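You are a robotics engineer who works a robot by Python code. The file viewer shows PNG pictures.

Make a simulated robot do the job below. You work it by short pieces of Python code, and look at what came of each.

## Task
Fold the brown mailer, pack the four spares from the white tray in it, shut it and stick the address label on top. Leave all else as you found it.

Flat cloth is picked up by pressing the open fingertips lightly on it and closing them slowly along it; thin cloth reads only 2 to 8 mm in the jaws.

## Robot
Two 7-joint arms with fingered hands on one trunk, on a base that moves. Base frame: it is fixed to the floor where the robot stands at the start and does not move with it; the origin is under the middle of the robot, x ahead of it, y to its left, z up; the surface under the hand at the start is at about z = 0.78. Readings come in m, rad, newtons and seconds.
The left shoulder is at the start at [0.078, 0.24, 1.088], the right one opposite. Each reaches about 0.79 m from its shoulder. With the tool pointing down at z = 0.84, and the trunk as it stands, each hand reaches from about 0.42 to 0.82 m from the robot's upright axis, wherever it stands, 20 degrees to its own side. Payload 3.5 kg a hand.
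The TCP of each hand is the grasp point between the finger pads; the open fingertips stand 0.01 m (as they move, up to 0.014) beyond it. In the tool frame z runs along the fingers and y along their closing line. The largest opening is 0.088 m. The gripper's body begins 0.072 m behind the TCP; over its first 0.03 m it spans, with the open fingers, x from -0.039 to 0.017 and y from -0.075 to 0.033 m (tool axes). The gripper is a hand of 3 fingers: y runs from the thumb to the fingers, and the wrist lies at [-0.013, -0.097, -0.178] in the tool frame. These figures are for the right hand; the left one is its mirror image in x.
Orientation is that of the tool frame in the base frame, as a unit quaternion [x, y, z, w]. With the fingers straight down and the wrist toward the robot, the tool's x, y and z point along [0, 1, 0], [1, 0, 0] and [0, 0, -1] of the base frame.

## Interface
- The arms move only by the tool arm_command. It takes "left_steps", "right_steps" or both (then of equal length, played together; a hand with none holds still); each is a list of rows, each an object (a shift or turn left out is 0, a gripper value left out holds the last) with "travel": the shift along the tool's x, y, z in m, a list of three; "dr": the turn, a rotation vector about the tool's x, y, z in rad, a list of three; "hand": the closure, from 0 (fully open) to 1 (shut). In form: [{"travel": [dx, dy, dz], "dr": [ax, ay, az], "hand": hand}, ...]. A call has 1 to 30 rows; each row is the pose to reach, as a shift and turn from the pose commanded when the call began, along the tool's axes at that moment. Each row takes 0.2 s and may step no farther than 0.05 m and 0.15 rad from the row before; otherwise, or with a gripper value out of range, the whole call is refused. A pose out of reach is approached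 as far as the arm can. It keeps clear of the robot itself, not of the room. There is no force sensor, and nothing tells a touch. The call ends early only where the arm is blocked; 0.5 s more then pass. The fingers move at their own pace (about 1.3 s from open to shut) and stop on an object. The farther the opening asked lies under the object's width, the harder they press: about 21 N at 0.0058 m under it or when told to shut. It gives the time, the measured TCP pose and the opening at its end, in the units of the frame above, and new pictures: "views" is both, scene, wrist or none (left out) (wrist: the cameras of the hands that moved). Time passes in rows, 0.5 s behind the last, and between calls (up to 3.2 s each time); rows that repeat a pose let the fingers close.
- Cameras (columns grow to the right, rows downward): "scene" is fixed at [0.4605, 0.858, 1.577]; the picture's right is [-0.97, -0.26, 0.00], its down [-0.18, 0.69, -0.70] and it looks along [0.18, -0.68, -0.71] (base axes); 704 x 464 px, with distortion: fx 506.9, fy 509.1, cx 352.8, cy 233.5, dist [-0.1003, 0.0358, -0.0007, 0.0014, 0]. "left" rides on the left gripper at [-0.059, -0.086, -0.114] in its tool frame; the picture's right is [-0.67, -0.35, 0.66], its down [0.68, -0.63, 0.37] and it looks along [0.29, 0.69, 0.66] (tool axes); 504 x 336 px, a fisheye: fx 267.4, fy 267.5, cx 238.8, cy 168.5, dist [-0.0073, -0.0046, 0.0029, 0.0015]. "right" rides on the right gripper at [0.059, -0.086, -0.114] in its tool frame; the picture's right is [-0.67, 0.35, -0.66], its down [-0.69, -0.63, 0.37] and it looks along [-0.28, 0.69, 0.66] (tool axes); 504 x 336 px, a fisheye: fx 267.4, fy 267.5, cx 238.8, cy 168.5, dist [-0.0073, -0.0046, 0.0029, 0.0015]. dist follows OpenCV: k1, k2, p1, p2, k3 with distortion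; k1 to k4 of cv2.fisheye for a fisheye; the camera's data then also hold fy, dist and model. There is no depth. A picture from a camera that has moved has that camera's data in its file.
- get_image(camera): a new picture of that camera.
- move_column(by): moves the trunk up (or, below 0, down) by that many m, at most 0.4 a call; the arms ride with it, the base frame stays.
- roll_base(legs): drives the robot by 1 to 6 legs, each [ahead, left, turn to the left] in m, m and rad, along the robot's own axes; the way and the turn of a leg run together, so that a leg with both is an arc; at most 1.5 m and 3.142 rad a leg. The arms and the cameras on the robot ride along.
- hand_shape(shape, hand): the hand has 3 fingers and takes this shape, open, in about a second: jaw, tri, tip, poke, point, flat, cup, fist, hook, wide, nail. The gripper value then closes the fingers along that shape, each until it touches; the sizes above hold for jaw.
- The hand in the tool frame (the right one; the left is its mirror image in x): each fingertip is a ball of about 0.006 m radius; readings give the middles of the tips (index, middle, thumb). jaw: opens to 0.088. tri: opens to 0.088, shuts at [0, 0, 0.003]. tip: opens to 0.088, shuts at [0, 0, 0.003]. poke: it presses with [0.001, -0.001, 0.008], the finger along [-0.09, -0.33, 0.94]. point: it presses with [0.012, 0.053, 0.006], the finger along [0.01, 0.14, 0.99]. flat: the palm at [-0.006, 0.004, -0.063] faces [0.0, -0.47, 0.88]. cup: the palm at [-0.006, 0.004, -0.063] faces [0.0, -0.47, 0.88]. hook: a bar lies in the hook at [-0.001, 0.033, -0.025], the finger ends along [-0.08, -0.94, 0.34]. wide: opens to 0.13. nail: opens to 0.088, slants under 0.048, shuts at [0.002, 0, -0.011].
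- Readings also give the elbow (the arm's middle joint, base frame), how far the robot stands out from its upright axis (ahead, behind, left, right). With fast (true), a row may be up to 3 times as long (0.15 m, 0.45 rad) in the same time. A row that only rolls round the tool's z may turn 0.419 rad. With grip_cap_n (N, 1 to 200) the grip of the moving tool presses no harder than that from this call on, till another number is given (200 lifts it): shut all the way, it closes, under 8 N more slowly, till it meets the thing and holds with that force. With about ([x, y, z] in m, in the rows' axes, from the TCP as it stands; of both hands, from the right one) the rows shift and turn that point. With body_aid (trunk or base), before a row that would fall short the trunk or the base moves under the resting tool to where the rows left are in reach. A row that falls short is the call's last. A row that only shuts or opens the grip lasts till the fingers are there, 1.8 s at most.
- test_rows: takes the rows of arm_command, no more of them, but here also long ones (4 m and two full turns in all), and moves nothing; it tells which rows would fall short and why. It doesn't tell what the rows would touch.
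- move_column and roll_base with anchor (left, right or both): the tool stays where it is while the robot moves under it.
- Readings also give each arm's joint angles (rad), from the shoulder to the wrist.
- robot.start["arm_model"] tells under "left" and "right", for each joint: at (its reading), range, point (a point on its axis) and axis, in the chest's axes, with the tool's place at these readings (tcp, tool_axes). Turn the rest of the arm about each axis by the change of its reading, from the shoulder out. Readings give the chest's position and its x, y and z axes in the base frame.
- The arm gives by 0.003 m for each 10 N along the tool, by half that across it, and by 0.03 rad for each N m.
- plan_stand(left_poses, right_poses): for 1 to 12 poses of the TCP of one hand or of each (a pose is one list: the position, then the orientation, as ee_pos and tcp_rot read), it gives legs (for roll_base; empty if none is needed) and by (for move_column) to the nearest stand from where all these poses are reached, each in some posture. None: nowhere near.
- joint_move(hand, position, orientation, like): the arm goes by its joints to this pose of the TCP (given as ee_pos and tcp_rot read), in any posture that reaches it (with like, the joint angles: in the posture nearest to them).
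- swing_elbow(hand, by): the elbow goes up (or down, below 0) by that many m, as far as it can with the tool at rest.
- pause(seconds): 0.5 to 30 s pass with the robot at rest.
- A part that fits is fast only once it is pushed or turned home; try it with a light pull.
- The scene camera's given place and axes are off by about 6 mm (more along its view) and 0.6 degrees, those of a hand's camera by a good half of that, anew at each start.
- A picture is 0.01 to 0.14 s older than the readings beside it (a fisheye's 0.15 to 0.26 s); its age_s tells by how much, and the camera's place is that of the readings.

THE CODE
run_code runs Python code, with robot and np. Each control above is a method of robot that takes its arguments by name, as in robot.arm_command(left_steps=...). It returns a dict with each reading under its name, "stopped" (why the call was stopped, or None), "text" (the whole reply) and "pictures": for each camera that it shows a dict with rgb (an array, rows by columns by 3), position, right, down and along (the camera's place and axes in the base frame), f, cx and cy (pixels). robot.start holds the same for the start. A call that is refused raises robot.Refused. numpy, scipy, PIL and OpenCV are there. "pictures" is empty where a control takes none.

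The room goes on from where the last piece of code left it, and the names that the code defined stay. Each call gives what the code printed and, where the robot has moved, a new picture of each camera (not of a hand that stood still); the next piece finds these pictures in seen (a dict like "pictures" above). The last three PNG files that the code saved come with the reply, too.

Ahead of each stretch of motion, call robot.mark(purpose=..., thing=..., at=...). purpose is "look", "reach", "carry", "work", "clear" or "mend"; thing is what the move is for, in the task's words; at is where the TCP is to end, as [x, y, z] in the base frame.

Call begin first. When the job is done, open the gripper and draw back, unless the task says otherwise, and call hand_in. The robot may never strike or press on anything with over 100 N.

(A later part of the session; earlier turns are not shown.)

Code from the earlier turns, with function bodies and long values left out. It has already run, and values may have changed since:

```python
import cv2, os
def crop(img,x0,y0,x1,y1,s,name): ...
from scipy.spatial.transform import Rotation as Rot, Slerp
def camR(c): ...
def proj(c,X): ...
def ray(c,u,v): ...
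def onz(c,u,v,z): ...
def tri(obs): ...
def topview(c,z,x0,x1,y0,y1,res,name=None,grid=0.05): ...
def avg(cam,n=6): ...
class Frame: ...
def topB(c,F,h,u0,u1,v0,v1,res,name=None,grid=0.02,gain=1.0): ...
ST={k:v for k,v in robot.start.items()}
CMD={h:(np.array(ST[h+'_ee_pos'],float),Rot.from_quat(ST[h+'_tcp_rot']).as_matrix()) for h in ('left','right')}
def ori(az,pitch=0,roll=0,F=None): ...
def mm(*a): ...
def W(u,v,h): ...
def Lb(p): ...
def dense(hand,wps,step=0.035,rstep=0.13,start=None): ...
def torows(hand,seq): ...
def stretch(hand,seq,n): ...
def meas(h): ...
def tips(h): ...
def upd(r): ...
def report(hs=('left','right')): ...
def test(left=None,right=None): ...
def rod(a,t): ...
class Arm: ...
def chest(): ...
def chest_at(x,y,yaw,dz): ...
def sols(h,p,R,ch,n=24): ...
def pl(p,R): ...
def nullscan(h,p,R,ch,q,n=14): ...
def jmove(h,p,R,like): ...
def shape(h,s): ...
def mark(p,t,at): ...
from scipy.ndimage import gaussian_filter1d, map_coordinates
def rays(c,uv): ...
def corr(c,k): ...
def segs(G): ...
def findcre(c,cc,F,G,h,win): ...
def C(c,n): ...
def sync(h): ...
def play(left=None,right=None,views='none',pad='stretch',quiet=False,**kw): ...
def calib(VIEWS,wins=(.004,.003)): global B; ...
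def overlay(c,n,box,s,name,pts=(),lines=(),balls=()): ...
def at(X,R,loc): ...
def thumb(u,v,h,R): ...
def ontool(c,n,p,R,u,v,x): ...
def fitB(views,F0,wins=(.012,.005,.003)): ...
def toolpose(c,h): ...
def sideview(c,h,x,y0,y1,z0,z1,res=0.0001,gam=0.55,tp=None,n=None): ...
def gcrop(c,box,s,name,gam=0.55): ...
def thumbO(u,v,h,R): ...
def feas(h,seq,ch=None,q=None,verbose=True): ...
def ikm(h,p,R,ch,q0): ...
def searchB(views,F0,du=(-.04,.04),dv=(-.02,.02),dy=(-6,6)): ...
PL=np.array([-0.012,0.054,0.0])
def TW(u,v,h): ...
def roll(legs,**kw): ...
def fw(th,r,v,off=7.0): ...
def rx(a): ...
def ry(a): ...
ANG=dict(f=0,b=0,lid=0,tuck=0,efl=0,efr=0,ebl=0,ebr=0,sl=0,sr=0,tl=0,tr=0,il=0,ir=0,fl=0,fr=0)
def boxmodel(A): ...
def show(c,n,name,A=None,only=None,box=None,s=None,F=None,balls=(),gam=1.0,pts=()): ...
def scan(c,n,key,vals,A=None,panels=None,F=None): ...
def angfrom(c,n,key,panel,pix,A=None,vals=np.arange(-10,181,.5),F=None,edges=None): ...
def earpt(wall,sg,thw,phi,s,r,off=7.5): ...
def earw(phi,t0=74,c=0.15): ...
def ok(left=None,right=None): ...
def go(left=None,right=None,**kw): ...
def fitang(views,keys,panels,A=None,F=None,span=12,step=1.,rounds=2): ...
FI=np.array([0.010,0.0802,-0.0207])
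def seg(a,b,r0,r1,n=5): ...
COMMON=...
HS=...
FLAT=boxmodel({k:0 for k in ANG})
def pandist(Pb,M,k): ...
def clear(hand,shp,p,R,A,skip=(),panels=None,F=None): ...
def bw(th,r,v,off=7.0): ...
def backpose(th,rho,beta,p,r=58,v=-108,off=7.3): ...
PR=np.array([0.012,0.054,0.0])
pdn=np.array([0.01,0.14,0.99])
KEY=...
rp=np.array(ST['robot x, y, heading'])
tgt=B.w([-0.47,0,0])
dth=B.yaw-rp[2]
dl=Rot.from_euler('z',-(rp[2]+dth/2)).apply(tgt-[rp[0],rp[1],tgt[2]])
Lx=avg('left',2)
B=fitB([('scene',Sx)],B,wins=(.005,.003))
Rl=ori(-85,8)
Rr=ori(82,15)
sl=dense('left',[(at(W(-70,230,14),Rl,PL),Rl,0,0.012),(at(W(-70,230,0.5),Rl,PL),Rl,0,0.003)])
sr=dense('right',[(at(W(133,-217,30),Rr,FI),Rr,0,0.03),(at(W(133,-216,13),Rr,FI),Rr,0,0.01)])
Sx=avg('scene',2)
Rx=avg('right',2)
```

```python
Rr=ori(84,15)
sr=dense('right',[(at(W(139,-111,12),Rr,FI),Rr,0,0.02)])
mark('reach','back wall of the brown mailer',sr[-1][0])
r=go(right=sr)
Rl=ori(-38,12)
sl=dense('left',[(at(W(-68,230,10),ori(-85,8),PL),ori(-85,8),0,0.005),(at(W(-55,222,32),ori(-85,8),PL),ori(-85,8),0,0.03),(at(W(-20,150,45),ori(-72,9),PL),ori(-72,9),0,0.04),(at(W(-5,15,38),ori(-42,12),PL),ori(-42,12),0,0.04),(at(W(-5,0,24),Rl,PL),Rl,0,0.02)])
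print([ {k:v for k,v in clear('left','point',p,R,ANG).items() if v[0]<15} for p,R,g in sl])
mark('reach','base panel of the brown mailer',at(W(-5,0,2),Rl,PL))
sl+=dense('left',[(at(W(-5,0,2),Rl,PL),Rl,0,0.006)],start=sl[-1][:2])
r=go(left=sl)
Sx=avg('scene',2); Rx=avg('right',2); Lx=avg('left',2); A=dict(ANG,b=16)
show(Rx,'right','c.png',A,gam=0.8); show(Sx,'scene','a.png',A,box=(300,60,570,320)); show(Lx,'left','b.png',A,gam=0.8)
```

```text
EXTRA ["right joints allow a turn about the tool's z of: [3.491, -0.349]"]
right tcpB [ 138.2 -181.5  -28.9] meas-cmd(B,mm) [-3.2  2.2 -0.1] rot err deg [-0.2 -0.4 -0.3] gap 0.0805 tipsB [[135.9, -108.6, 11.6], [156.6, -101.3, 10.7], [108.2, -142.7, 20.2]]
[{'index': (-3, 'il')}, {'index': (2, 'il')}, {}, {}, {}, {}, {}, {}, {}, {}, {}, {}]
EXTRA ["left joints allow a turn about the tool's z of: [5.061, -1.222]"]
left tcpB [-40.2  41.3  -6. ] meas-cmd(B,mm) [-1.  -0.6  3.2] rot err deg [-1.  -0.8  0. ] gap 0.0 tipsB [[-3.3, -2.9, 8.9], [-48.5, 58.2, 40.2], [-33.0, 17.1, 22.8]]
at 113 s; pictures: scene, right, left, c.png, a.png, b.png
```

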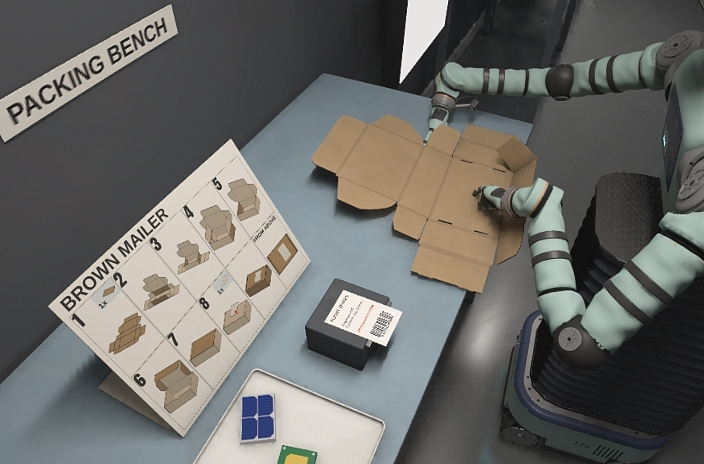

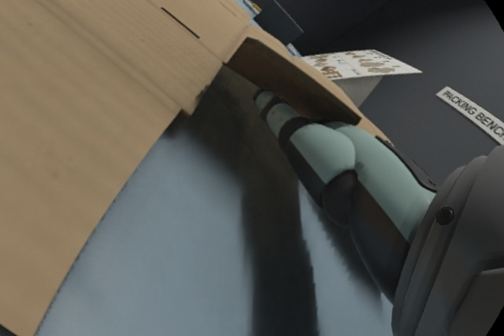

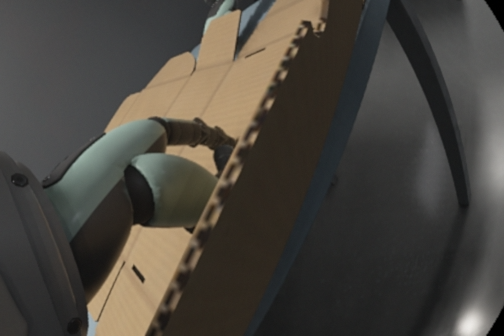

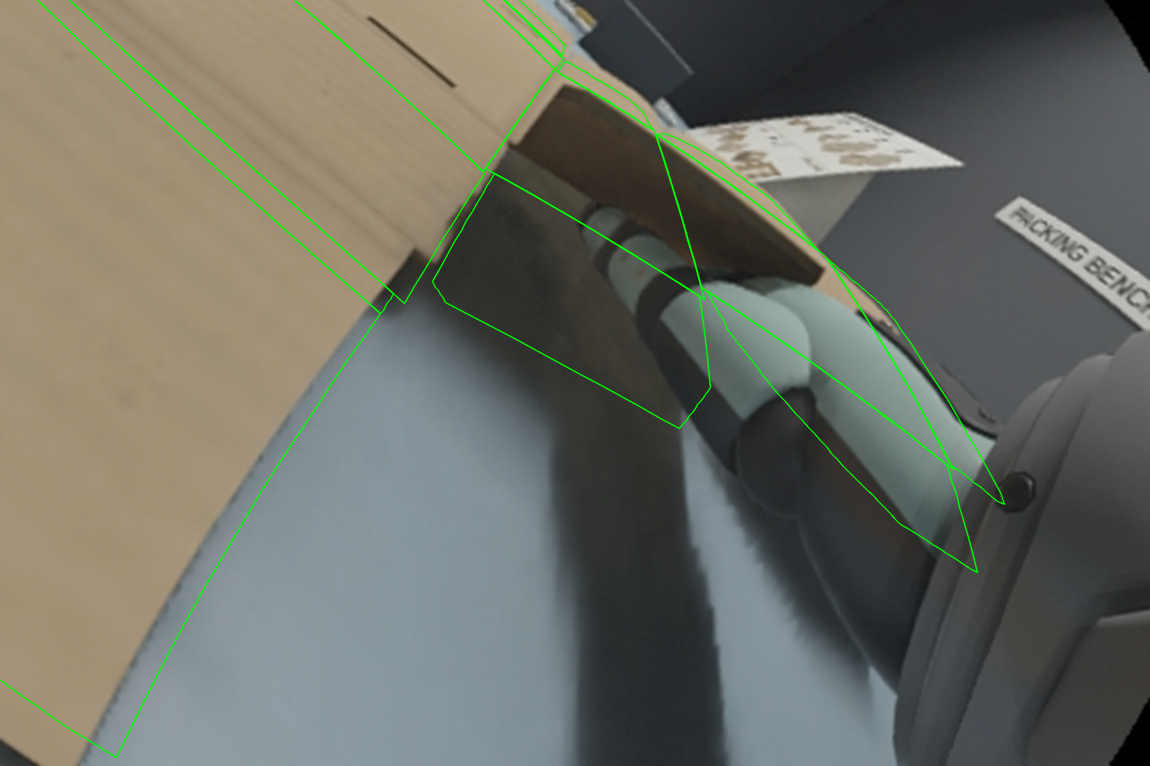

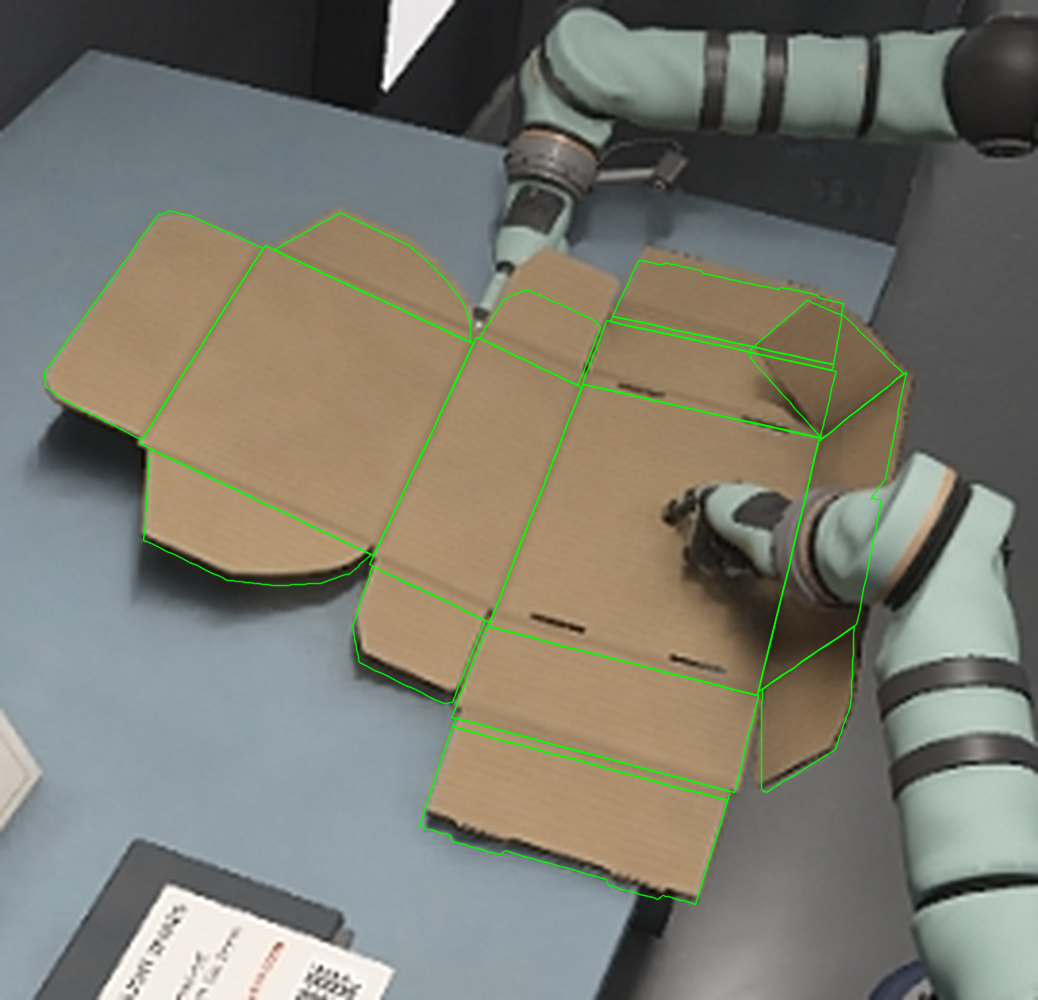

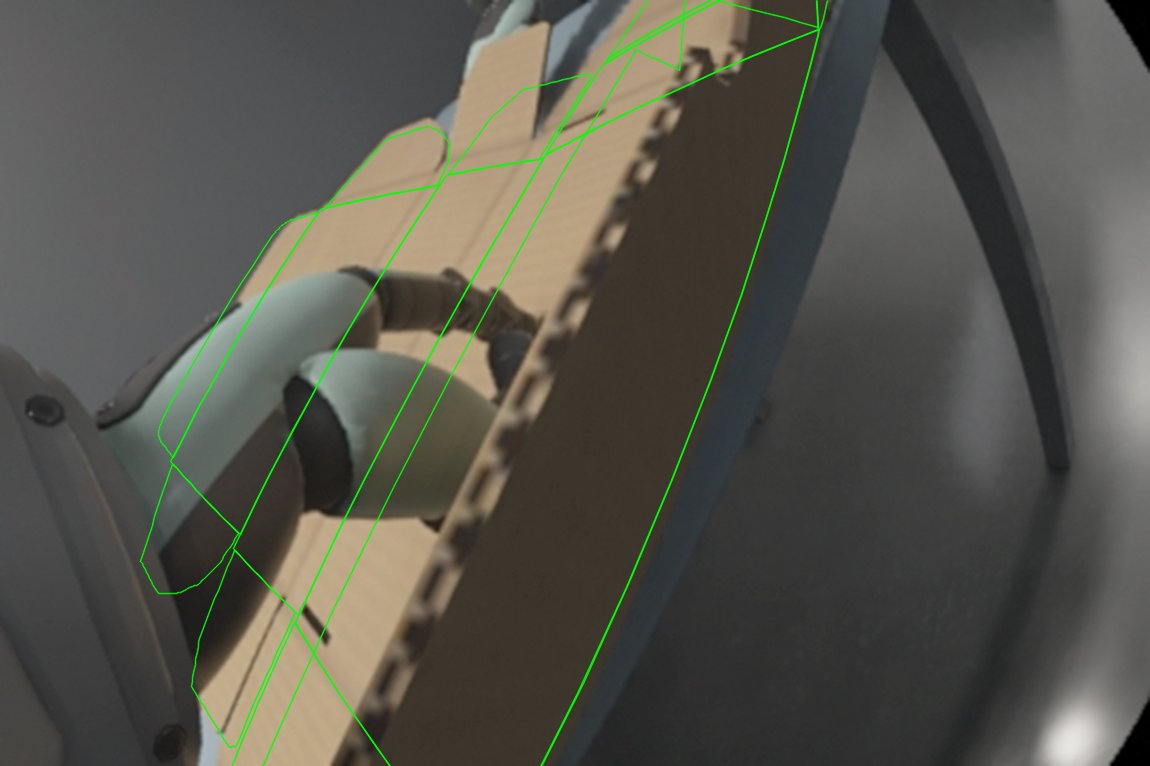

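```python
KEY=[(16,0,-5,15),(25,6,-3,18),(36,15,2,22),(48,28,8,26),(61,44,14,29),(75,62,18,31),(90,80,20,31),(105,95,20,31),(120,107,20,31),(138,122,20,31)]
def backseq(t0,t1,n,**kw):
    K=np.array(KEY,float); wp=[]
    for th in np.linspace(t0,t1,n):
        p,R=backpose(th,*[np.interp(th,K[:,0],K[:,i]) for i in(1,2,3)],**kw); wp.append((p+B.R@mm(3,-1.5,0),R,0))
    return dense('right',wp,rstep=0.148)
sl=[(CMD['left'][0]-[0,0,0.002],CMD['left'][1],0),(CMD['left'][0]-[0,0,0.0045],CMD['left'][1],0)]
sr=[(CMD['right'][0],CMD['right'][1],0)]+backseq(18,61,8,r=57,v=-105)
mark('work','back wall of the brown mailer',sr[-1][0])
r=go(left=sl,right=sr,pad='hold'); print(ST['right_elbow'],ST['right_joint angles'],ST['left_fingertips'][0])
Sx=avg('scene',2); Rx=avg('right',1); Lx=avg('left',1); A=dict(ANG,b=61)
show(Rx,'right','c.png',A,gam=0.8); show(Sx,'scene','a.png',A,box=(300,30,570,300)); show(Lx,'left','b.png',A,gam=0.8)
```

```text
EXTRA ["left joints allow a turn about the tool's z of: [5.061, -1.222]", "right joints allow a turn about the tool's z of: [1.396, -6.283]"]
left tcpB [-40.1  39.9  -6.2] meas-cmd(B,mm) [-0.8 -2.   7.5] rot err deg [-1.6 -1.3 -0.2] gap 0.0 tipsB [[-7.3, -1.7, 6.9], [-48.7, 57.3, 39.7], [-33.2, 16.0, 22.9]]
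right tcpB [ 172.2 -162.4   22.1] meas-cmd(B,mm) [-0.9 -0.  -1.1] rot err deg [ 0.  -0.1 -0.1] gap 0.0 tipsB [[116.6, -105.0, 46.2], [125.9, -91.5, 60.5], [104.5, -149.6, 37.2]]
[0.2419, -0.4252, 0.9203] [0.955, 0.567, -0.265, 0.979, 2.218, -1.6, -1.751] [-0.0126, 0.0531, -0.0001]
at 115 s; pictures: scene, right, c.png, a.png, b.png
```

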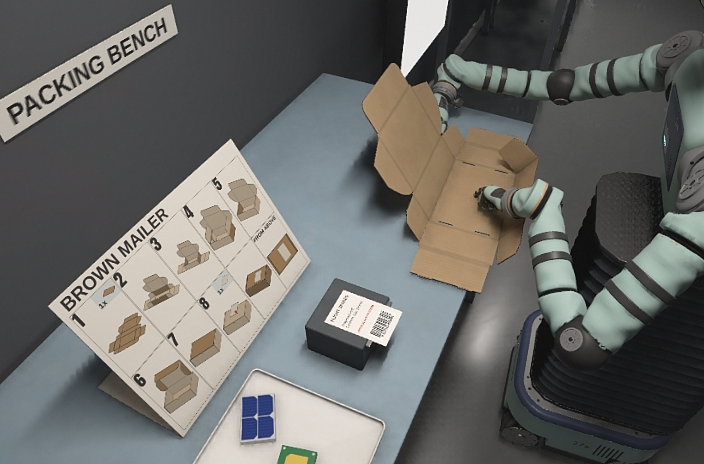

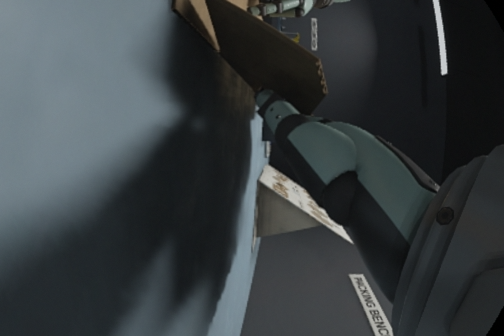

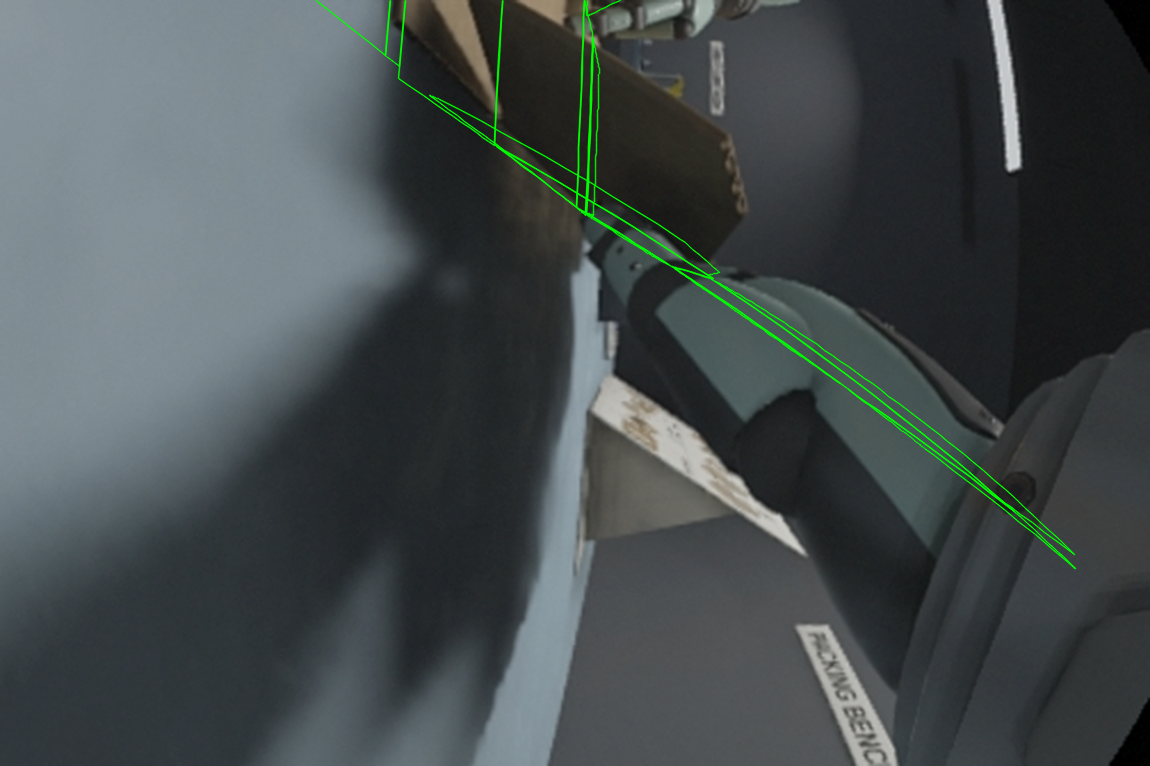

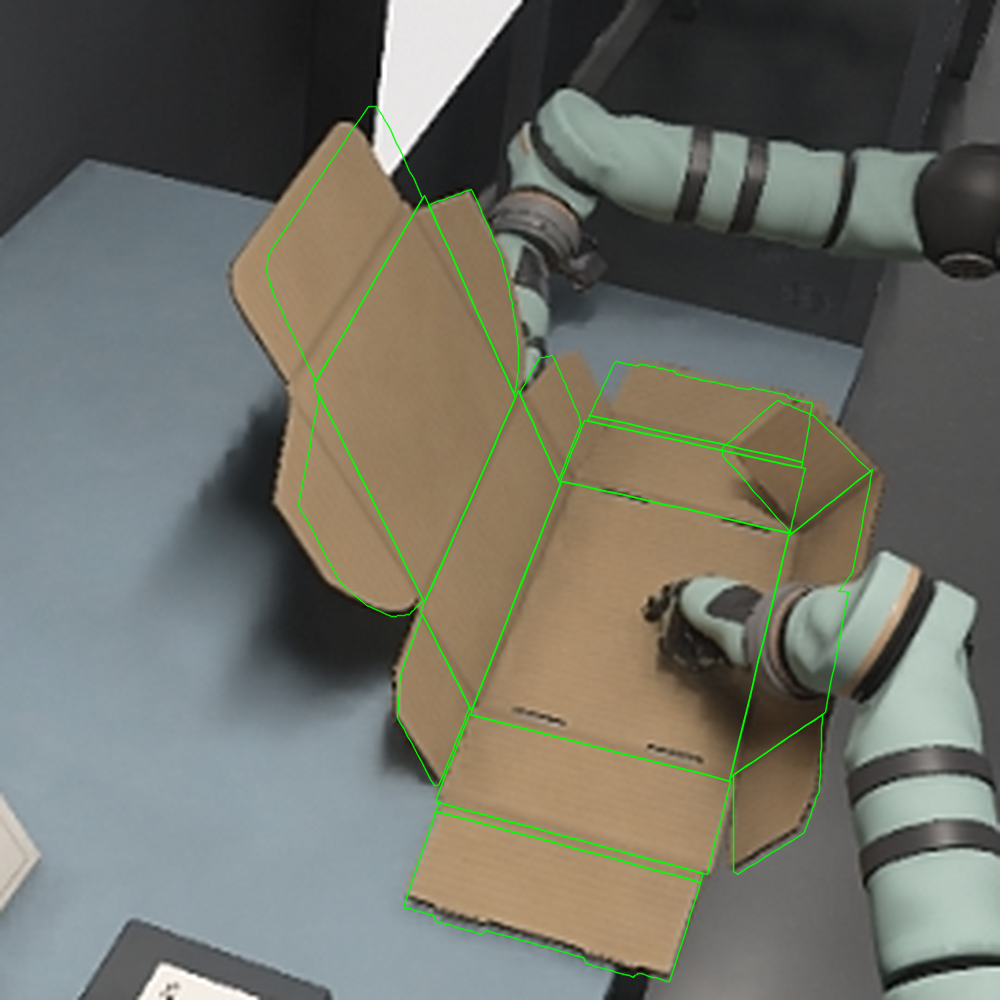

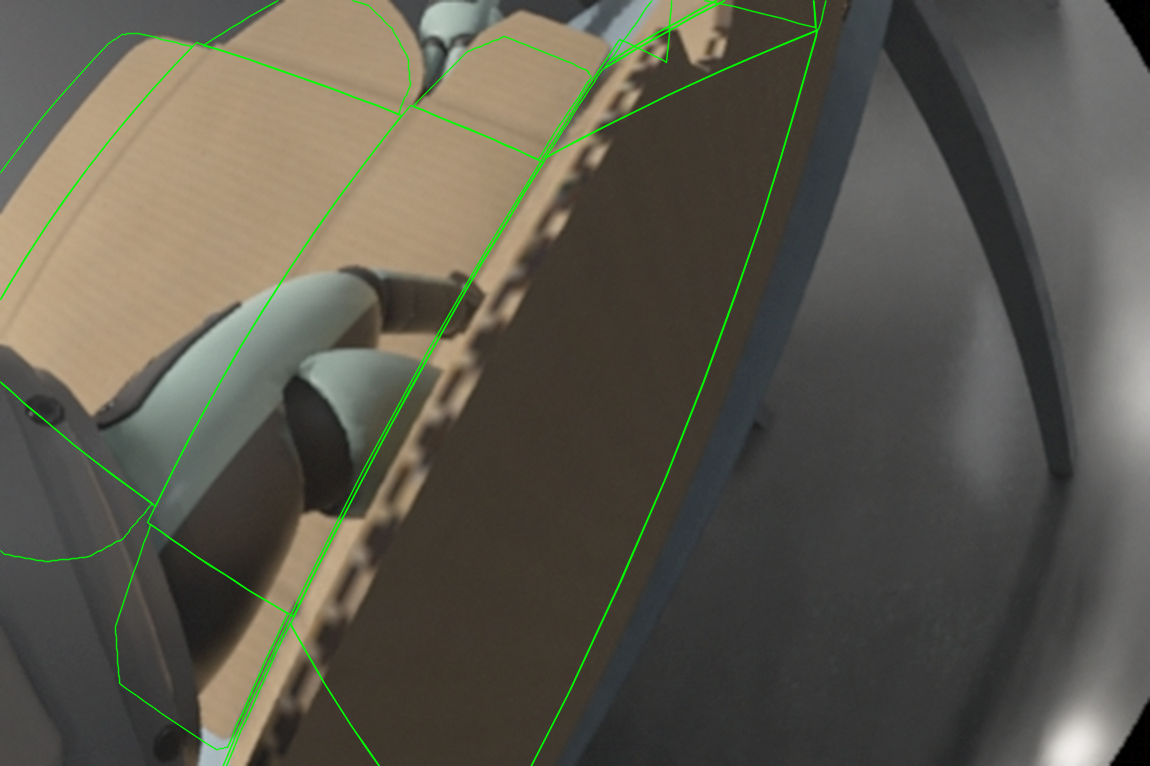

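```python
sr=backseq(68,114,7,r=57,v=-105)
mark('work','back wall of the brown mailer',sr[-1][0])
r=go(right=sr); report(('left',)); print(ST['right_elbow'],ST['right_joint angles'],ST['right_fingertips'])
Sx=avg('scene',1); Rx=avg('right',1); Lx=avg('left',1); A=dict(ANG,b=110)
show(Rx,'right','c.png',A,gam=0.7); show(Sx,'scene','a.png',A,box=(320,30,590,300)); show(Lx,'left','b.png',A,gam=0.8)
```

```text
EXTRA ["right joints allow a turn about the tool's z of: [2.443, -4.887]"]
right tcpB [ 117.7 -158.6   98.7] meas-cmd(B,mm) [ 0.6 -0.9  1.6] rot err deg [ 0.3  0.2 -0.3] gap 0.0 tipsB [[68.5, -106.8, 59.3], [62.8, -91.5, 73.3], [68.4, -151.3, 48.7]]
left tcpB [-41.3  39.7  -6.6] meas-cmd(B,mm) [-2.1 -2.3  7.1] rot err deg [-1.6 -1.3 -0.4] gap 0.0 tipsB [[-7.8, 0.1, 6.3], [-50.0, 57.1, 39.3], [-34.6, 15.8, 22.5]]
[0.1258, -0.4233, 0.8349] [0.496, 0.464, 0.014, 1.733, 1.874, -1.276, -2.48] [[0.0092, 0.0789, -0.0187], [-0.0099, 0.0883, -0.0163], [0.034, 0.047, -0.0402]]
at 118 s; pictures: scene, right, left, c.png, a.png, b.png
```

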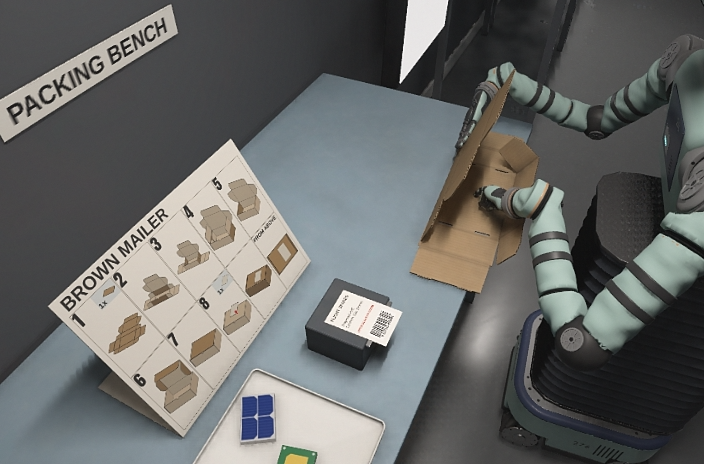

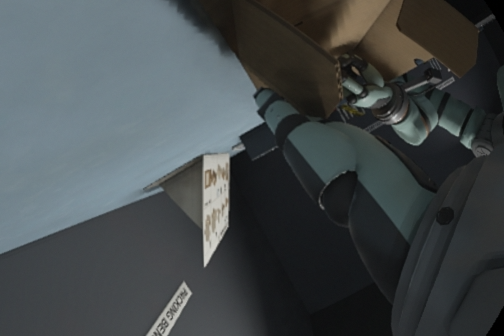

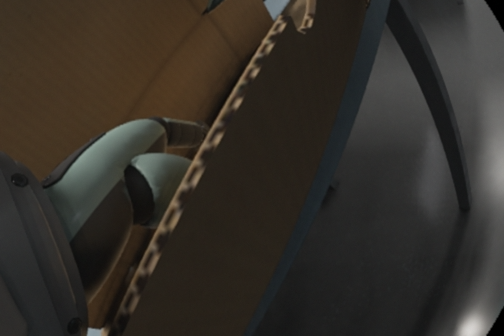

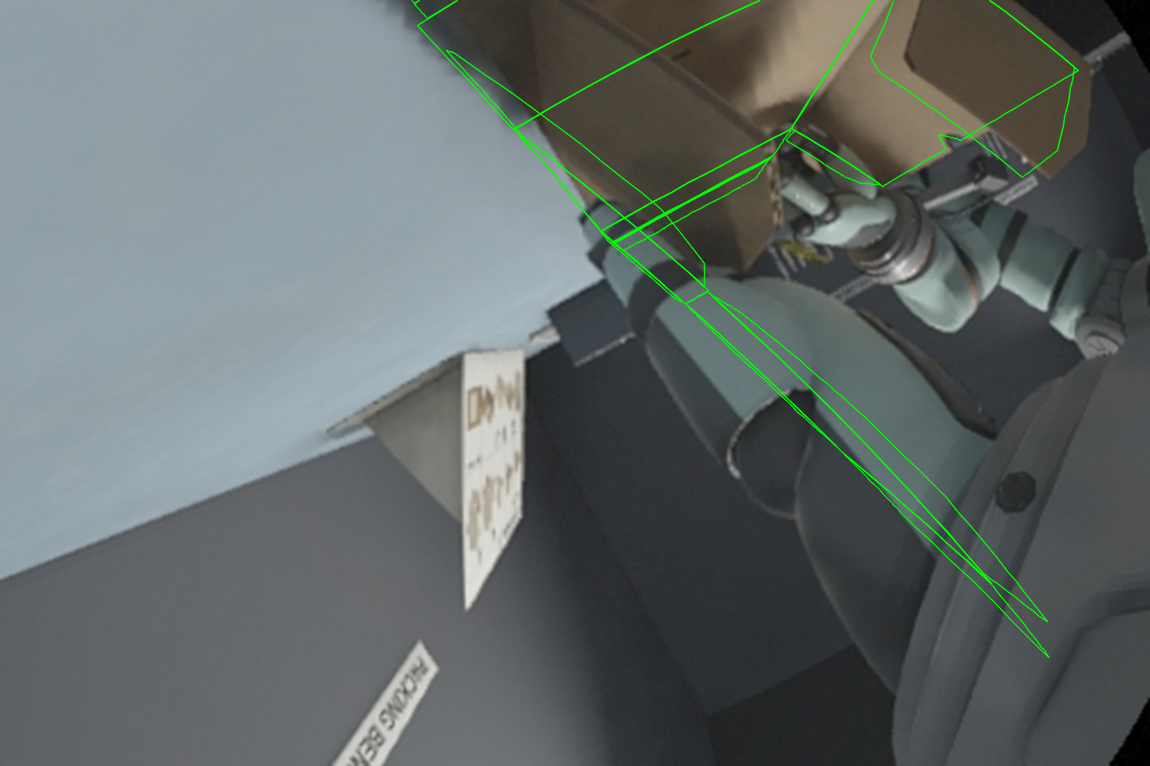

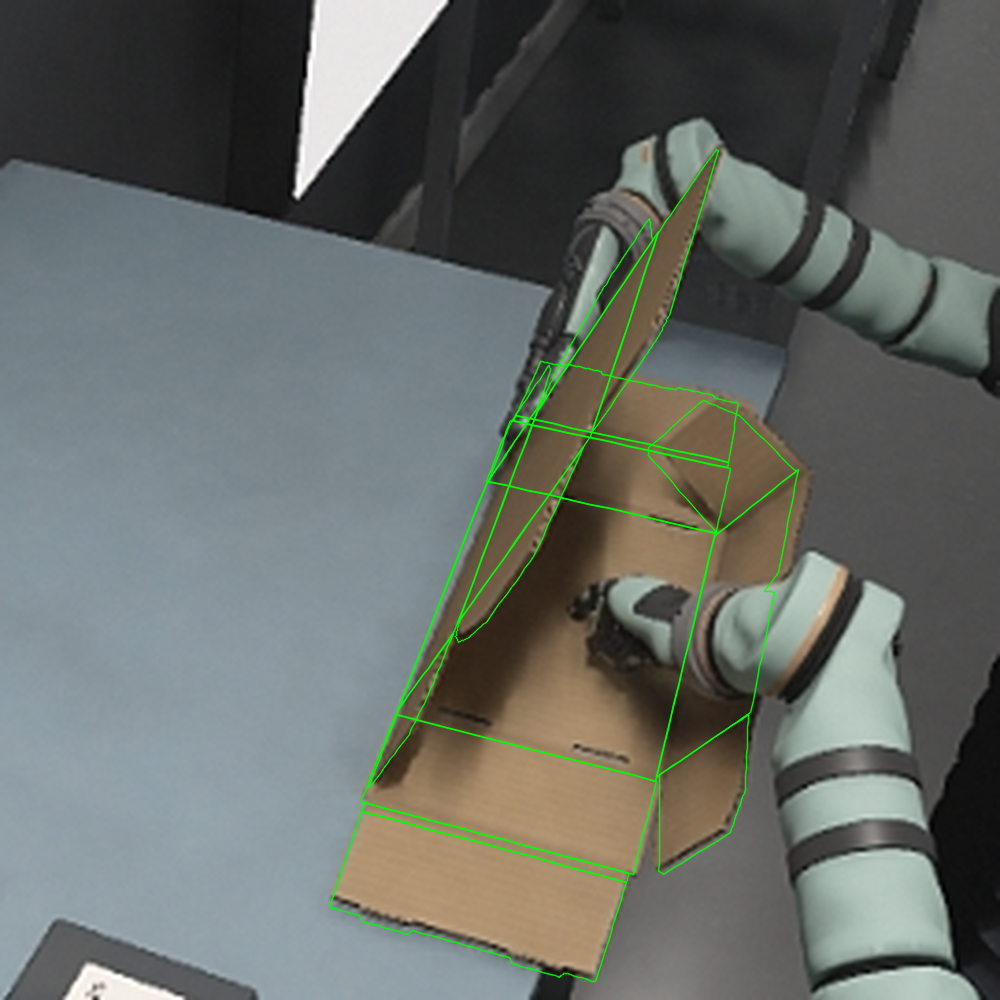

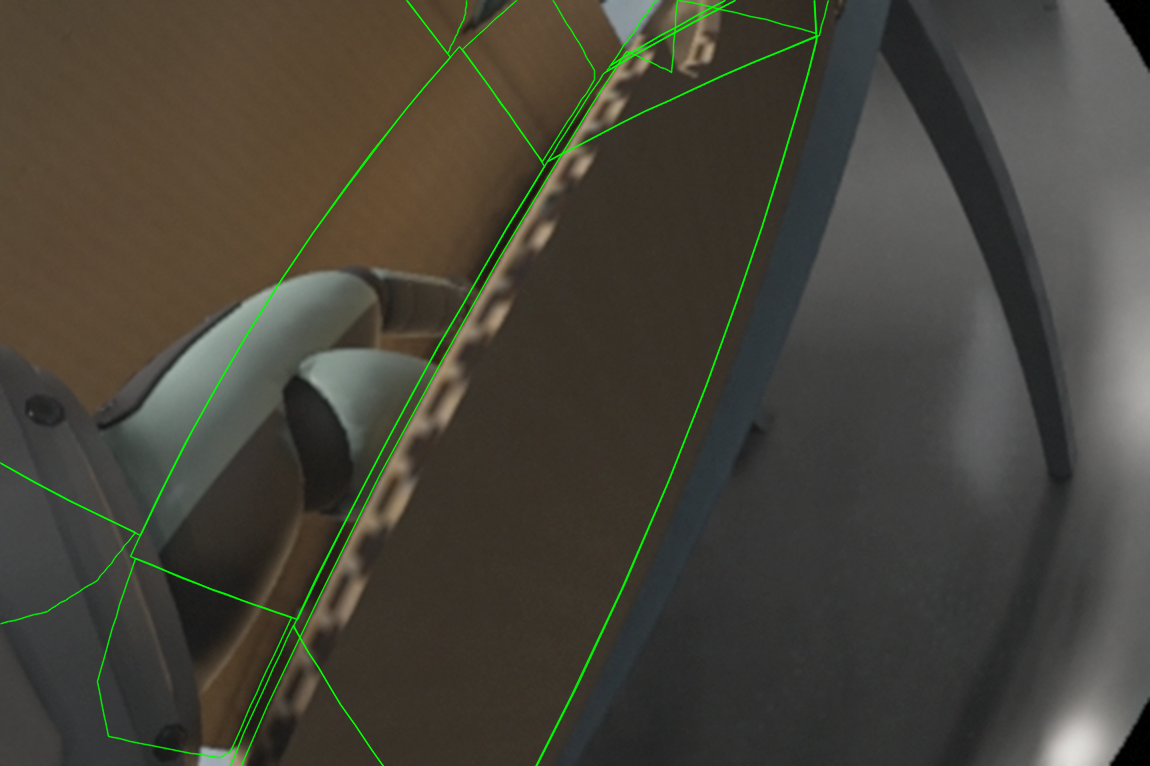

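```python
KEY[-1]=(142,124,20,31)
sr=backseq(122,141,4,r=57,v=-105)
mark('work','back wall of the brown mailer',sr[-1][0])
r=go(right=sr); report(('left',)); print(ST['right_elbow'],ST['right_joint angles'],ST['right_fingertips'])
Sx=avg('scene',1); Rx=avg('right',1); Lx=avg('left',1); A=dict(ANG,b=137)
show(Rx,'right','c.png',A,gam=0.7); show(Sx,'scene','a.png',A,box=(350,50,610,300)); show(Lx,'left','b.png',A,gam=0.7)
```

```text
EXTRA ["right joints allow a turn about the tool's z of: [1.92, -0.175]"]
right tcpB [  72.9 -157.9  102.1] meas-cmd(B,mm) [-2.8 -0.3  2.7] rot err deg [-0.2  0.1 -0.3] gap 0.0 tipsB [[42.2, -105.7, 47.0], [31.7, -91.2, 55.7], [45.0, -151.2, 37.6]]
left tcpB [-41.6  40.3  -4.9] meas-cmd(B,mm) [-2.4 -1.7  8.8] rot err deg [-1.6 -1.3 -0.4] gap 0.0806 tipsB [[-8.8, -0.1, 8.0], [-50.2, 57.7, 41.0], [-34.9, 16.3, 24.2]]
[0.0715, -0.3871, 0.8027] [0.309, 0.309, 0.106, 1.861, 1.913, -1.243, -2.965] [[0.0094, 0.0795, -0.0176], [-0.0078, 0.0893, -0.0164], [0.034, 0.047, -0.0402]]
at 119 s; pictures: scene, right, c.png, a.png, b.png
```

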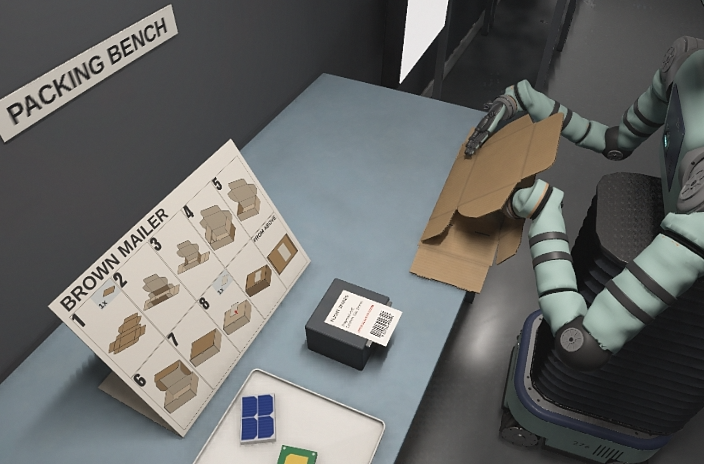

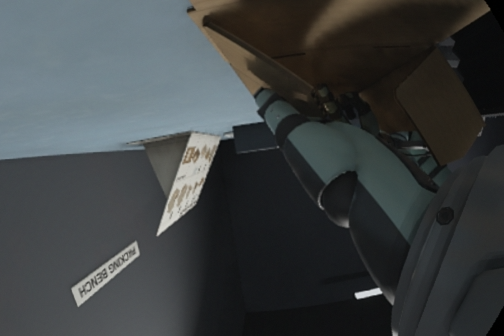

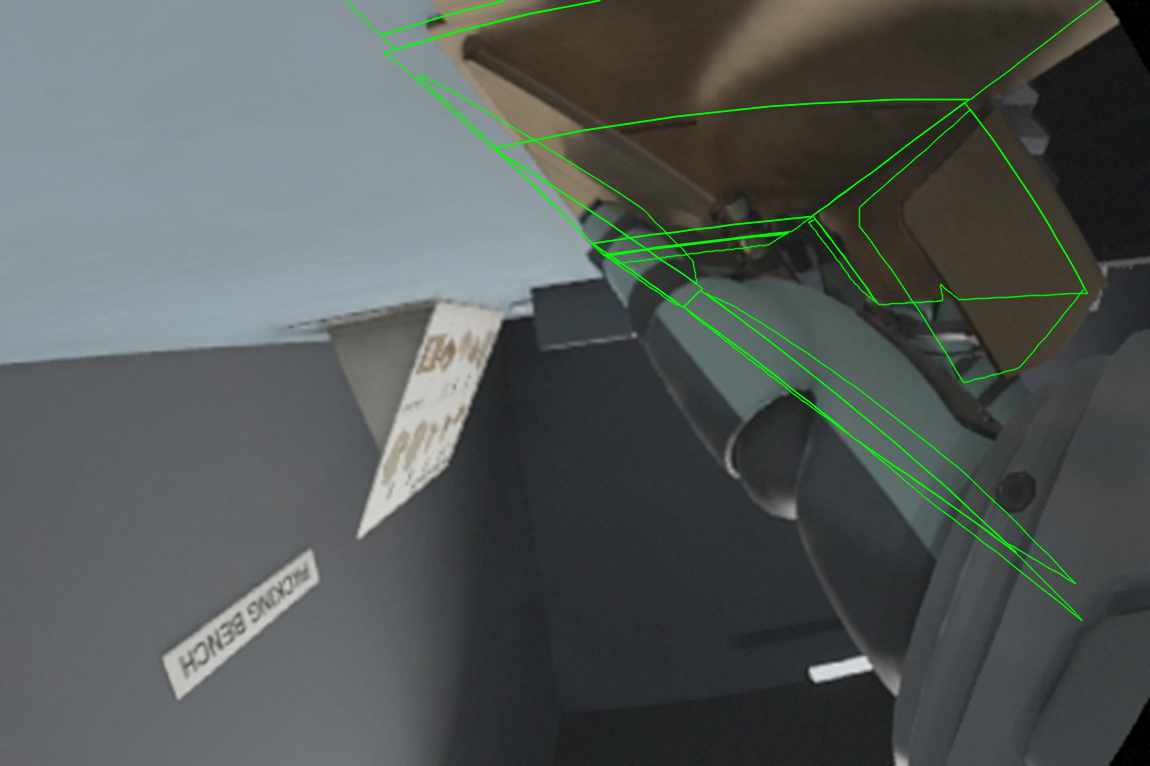

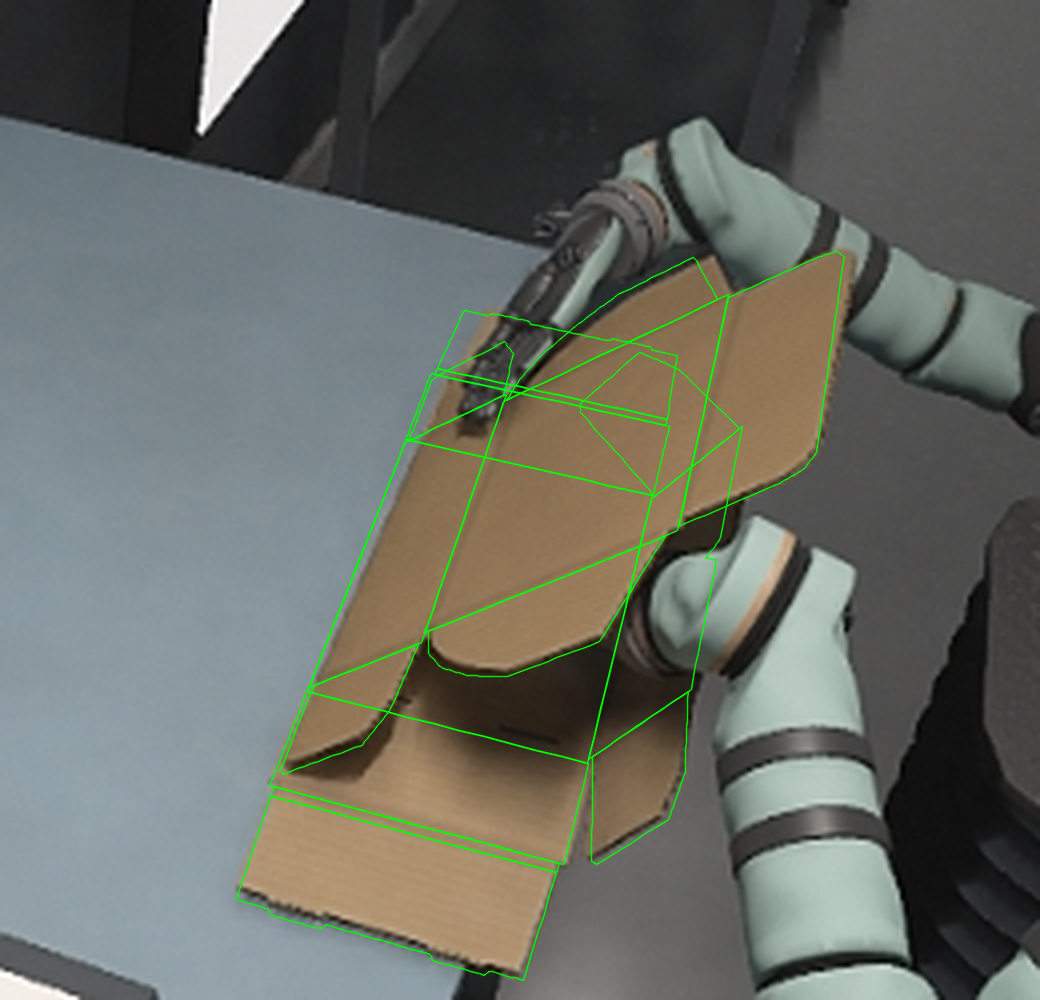

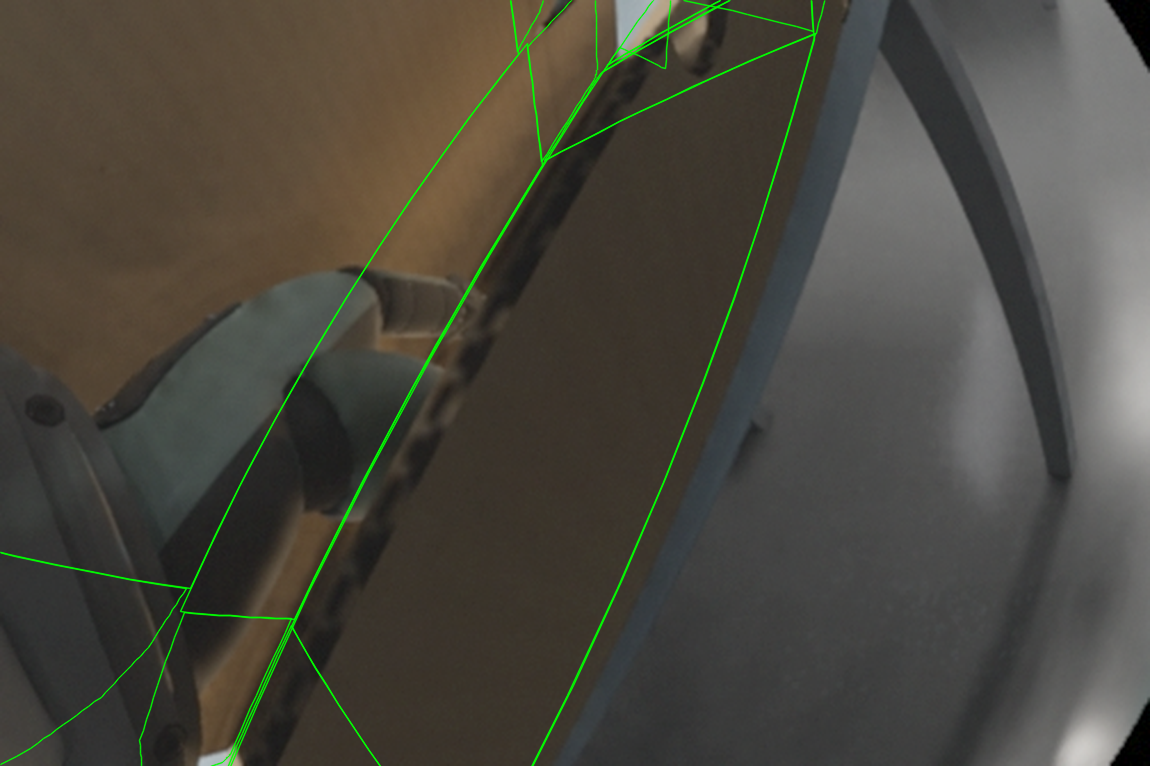

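```python
mark('work','back wall of the brown mailer',CMD['right'][0])
upd(robot.pause(seconds=5))
sr=backseq(128,64,7,r=57,v=-108)
mark('clear','back wall of the brown mailer',sr[-1][0])
r=go(right=sr); report(('left',))
Sx=avg('scene',3); Rx=avg('right',1); Lx=avg('left',1)
def fitbox(views,keys,panels,A=None,F=None,pose=True,iters=(4,2.5,1.5),verbose=True):
    """local search over pose and angles on edge strength"""
    A=dict(A or ANG); F=F or B
    from scipy.optimize import minimize
    x=np.zeros(3+len(keys))
    for sg in iters:
        pre=[]
        for n,c in views:
            g0=cv2.GaussianBlur(np.log(c['rgb'].astype(np.float32)+8),(0,0),0.8); gx=cv2.Sobel(g0,cv2.CV_32F,1,0)/8; gy=cv2.Sobel(g0,cv2.CV_32F,0,1)/8
            m=np.sqrt((gx**2+gy**2).sum(2))+1e-6; w=(np.minimum(m,0.1)/m**2)[...,None]
            s_=sg*(0.5 if n=='scene' else 1)
            pre.append((C(c,n),[cv2.GaussianBlur((a*b*w).sum(2),(0,0),s_) for a,b in((gx,gx),(gx,gy),(gy,gy))]))
        def un(x): return Frame(*F.w(mm(x[0],x[1],0)),F.yaw+np.radians(x[2]*0.4)) if pose else F,{**A,**{k:A[k]+d for k,d in zip(keys,x[3:])}}
        def sc(x):
            f,a=un(x); M=boxmodel(a); Qs=[];Ds=[]
            for k in panels:
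                P=M[k][0]; P0=FLAT[k][0]
                for p,q,p0,q0 in zip(P[:-1],P[1:],P0[:-1],P0[1:]):
                    t=np.linspace(0.05,0.95,max(2,int(np.linalg.norm(p0-q0)/4)))[:,None]; Qs.append(p+(q-p)*t); Ds.append(0*t+(q-p)/np.linalg.norm(q-p))
            Q=np.concatenate(Qs);D=np.concatenate(Ds); tot=0
            for cc,(a_,b_,c_) in pre:
                uv=proj(cc,f.w(Q/1000)); t=proj(cc,f.w((Q+D)/1000))-uv; t/=np.linalg.norm(t,axis=1)[:,None]+1e-9; co=[uv[:,1],uv[:,0]]
                tot+=(map_coordinates(a_,co,order=1)*t[:,1]**2-2*map_coordinates(b_,co,order=1)*t[:,0]*t[:,1]+map_coordinates(c_,co,order=1)*t[:,0]**2).mean()
            return -tot
        s=minimize(sc,x,method='Nelder-Mead',options=dict(initial_simplex=np.vstack([x,x+np.eye(len(x))*sg]),maxfev=500,xatol=0.1,fatol=1e-5)); x=s.x
    f,a=un(x)
    if verbose: print('fitbox shift',x[:2].round(1),'yaw',round(float(np.degrees(f.yaw)),2),{k:round(float(a[k]),1) for k in keys},round(-float(s.fun),3))
    return f,{k:float(v) for k,v in a.items()}
ANG.update(b=74,f=54)
Bx,Ax=fitbox([('scene',Sx)],['b','lid','f'],['il','sl','ir','sr','tuck','fl','fr','ebl','f','efr'])
show(Rx,'right','c.png',Ax,F=Bx,gam=0.7); show(Sx,'scene','a.png',Ax,F=Bx,box=(320,30,590,300)); show(Lx,'left','b.png',Ax,F=Bx,gam=0.7)
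```

```text
EXTRA ["right joints allow a turn about the tool's z of: [1.396, -6.283]"]
right tcpB [ 171.7 -164.7   31.2] meas-cmd(B,mm) [-1.3 -0.1  2.2] rot err deg [ 0.3 -0.3  0.2] gap 0.0 tipsB [[112.6, -109.8, 51.1], [121.6, -95.9, 64.2], [102.8, -153.2, 41.5]]
left tcpB [-42.4  39.4  -6.2] meas-cmd(B,mm) [-3.2 -2.6  7.5] rot err deg [-1.7 -1.2 -0.5] gap 0.0806 tipsB [[-9.1, -0.6, 6.8], [-51.0, 56.9, 39.7], [-35.6, 15.5, 22.9]]
fitbox shift [-8.6 -5.7] yaw -8.2 {'b': 68.9, 'lid': 1.7, 'f': 59.4} 0.069
at 128 s; pictures: scene, right, c.png, a.png, b.png
```

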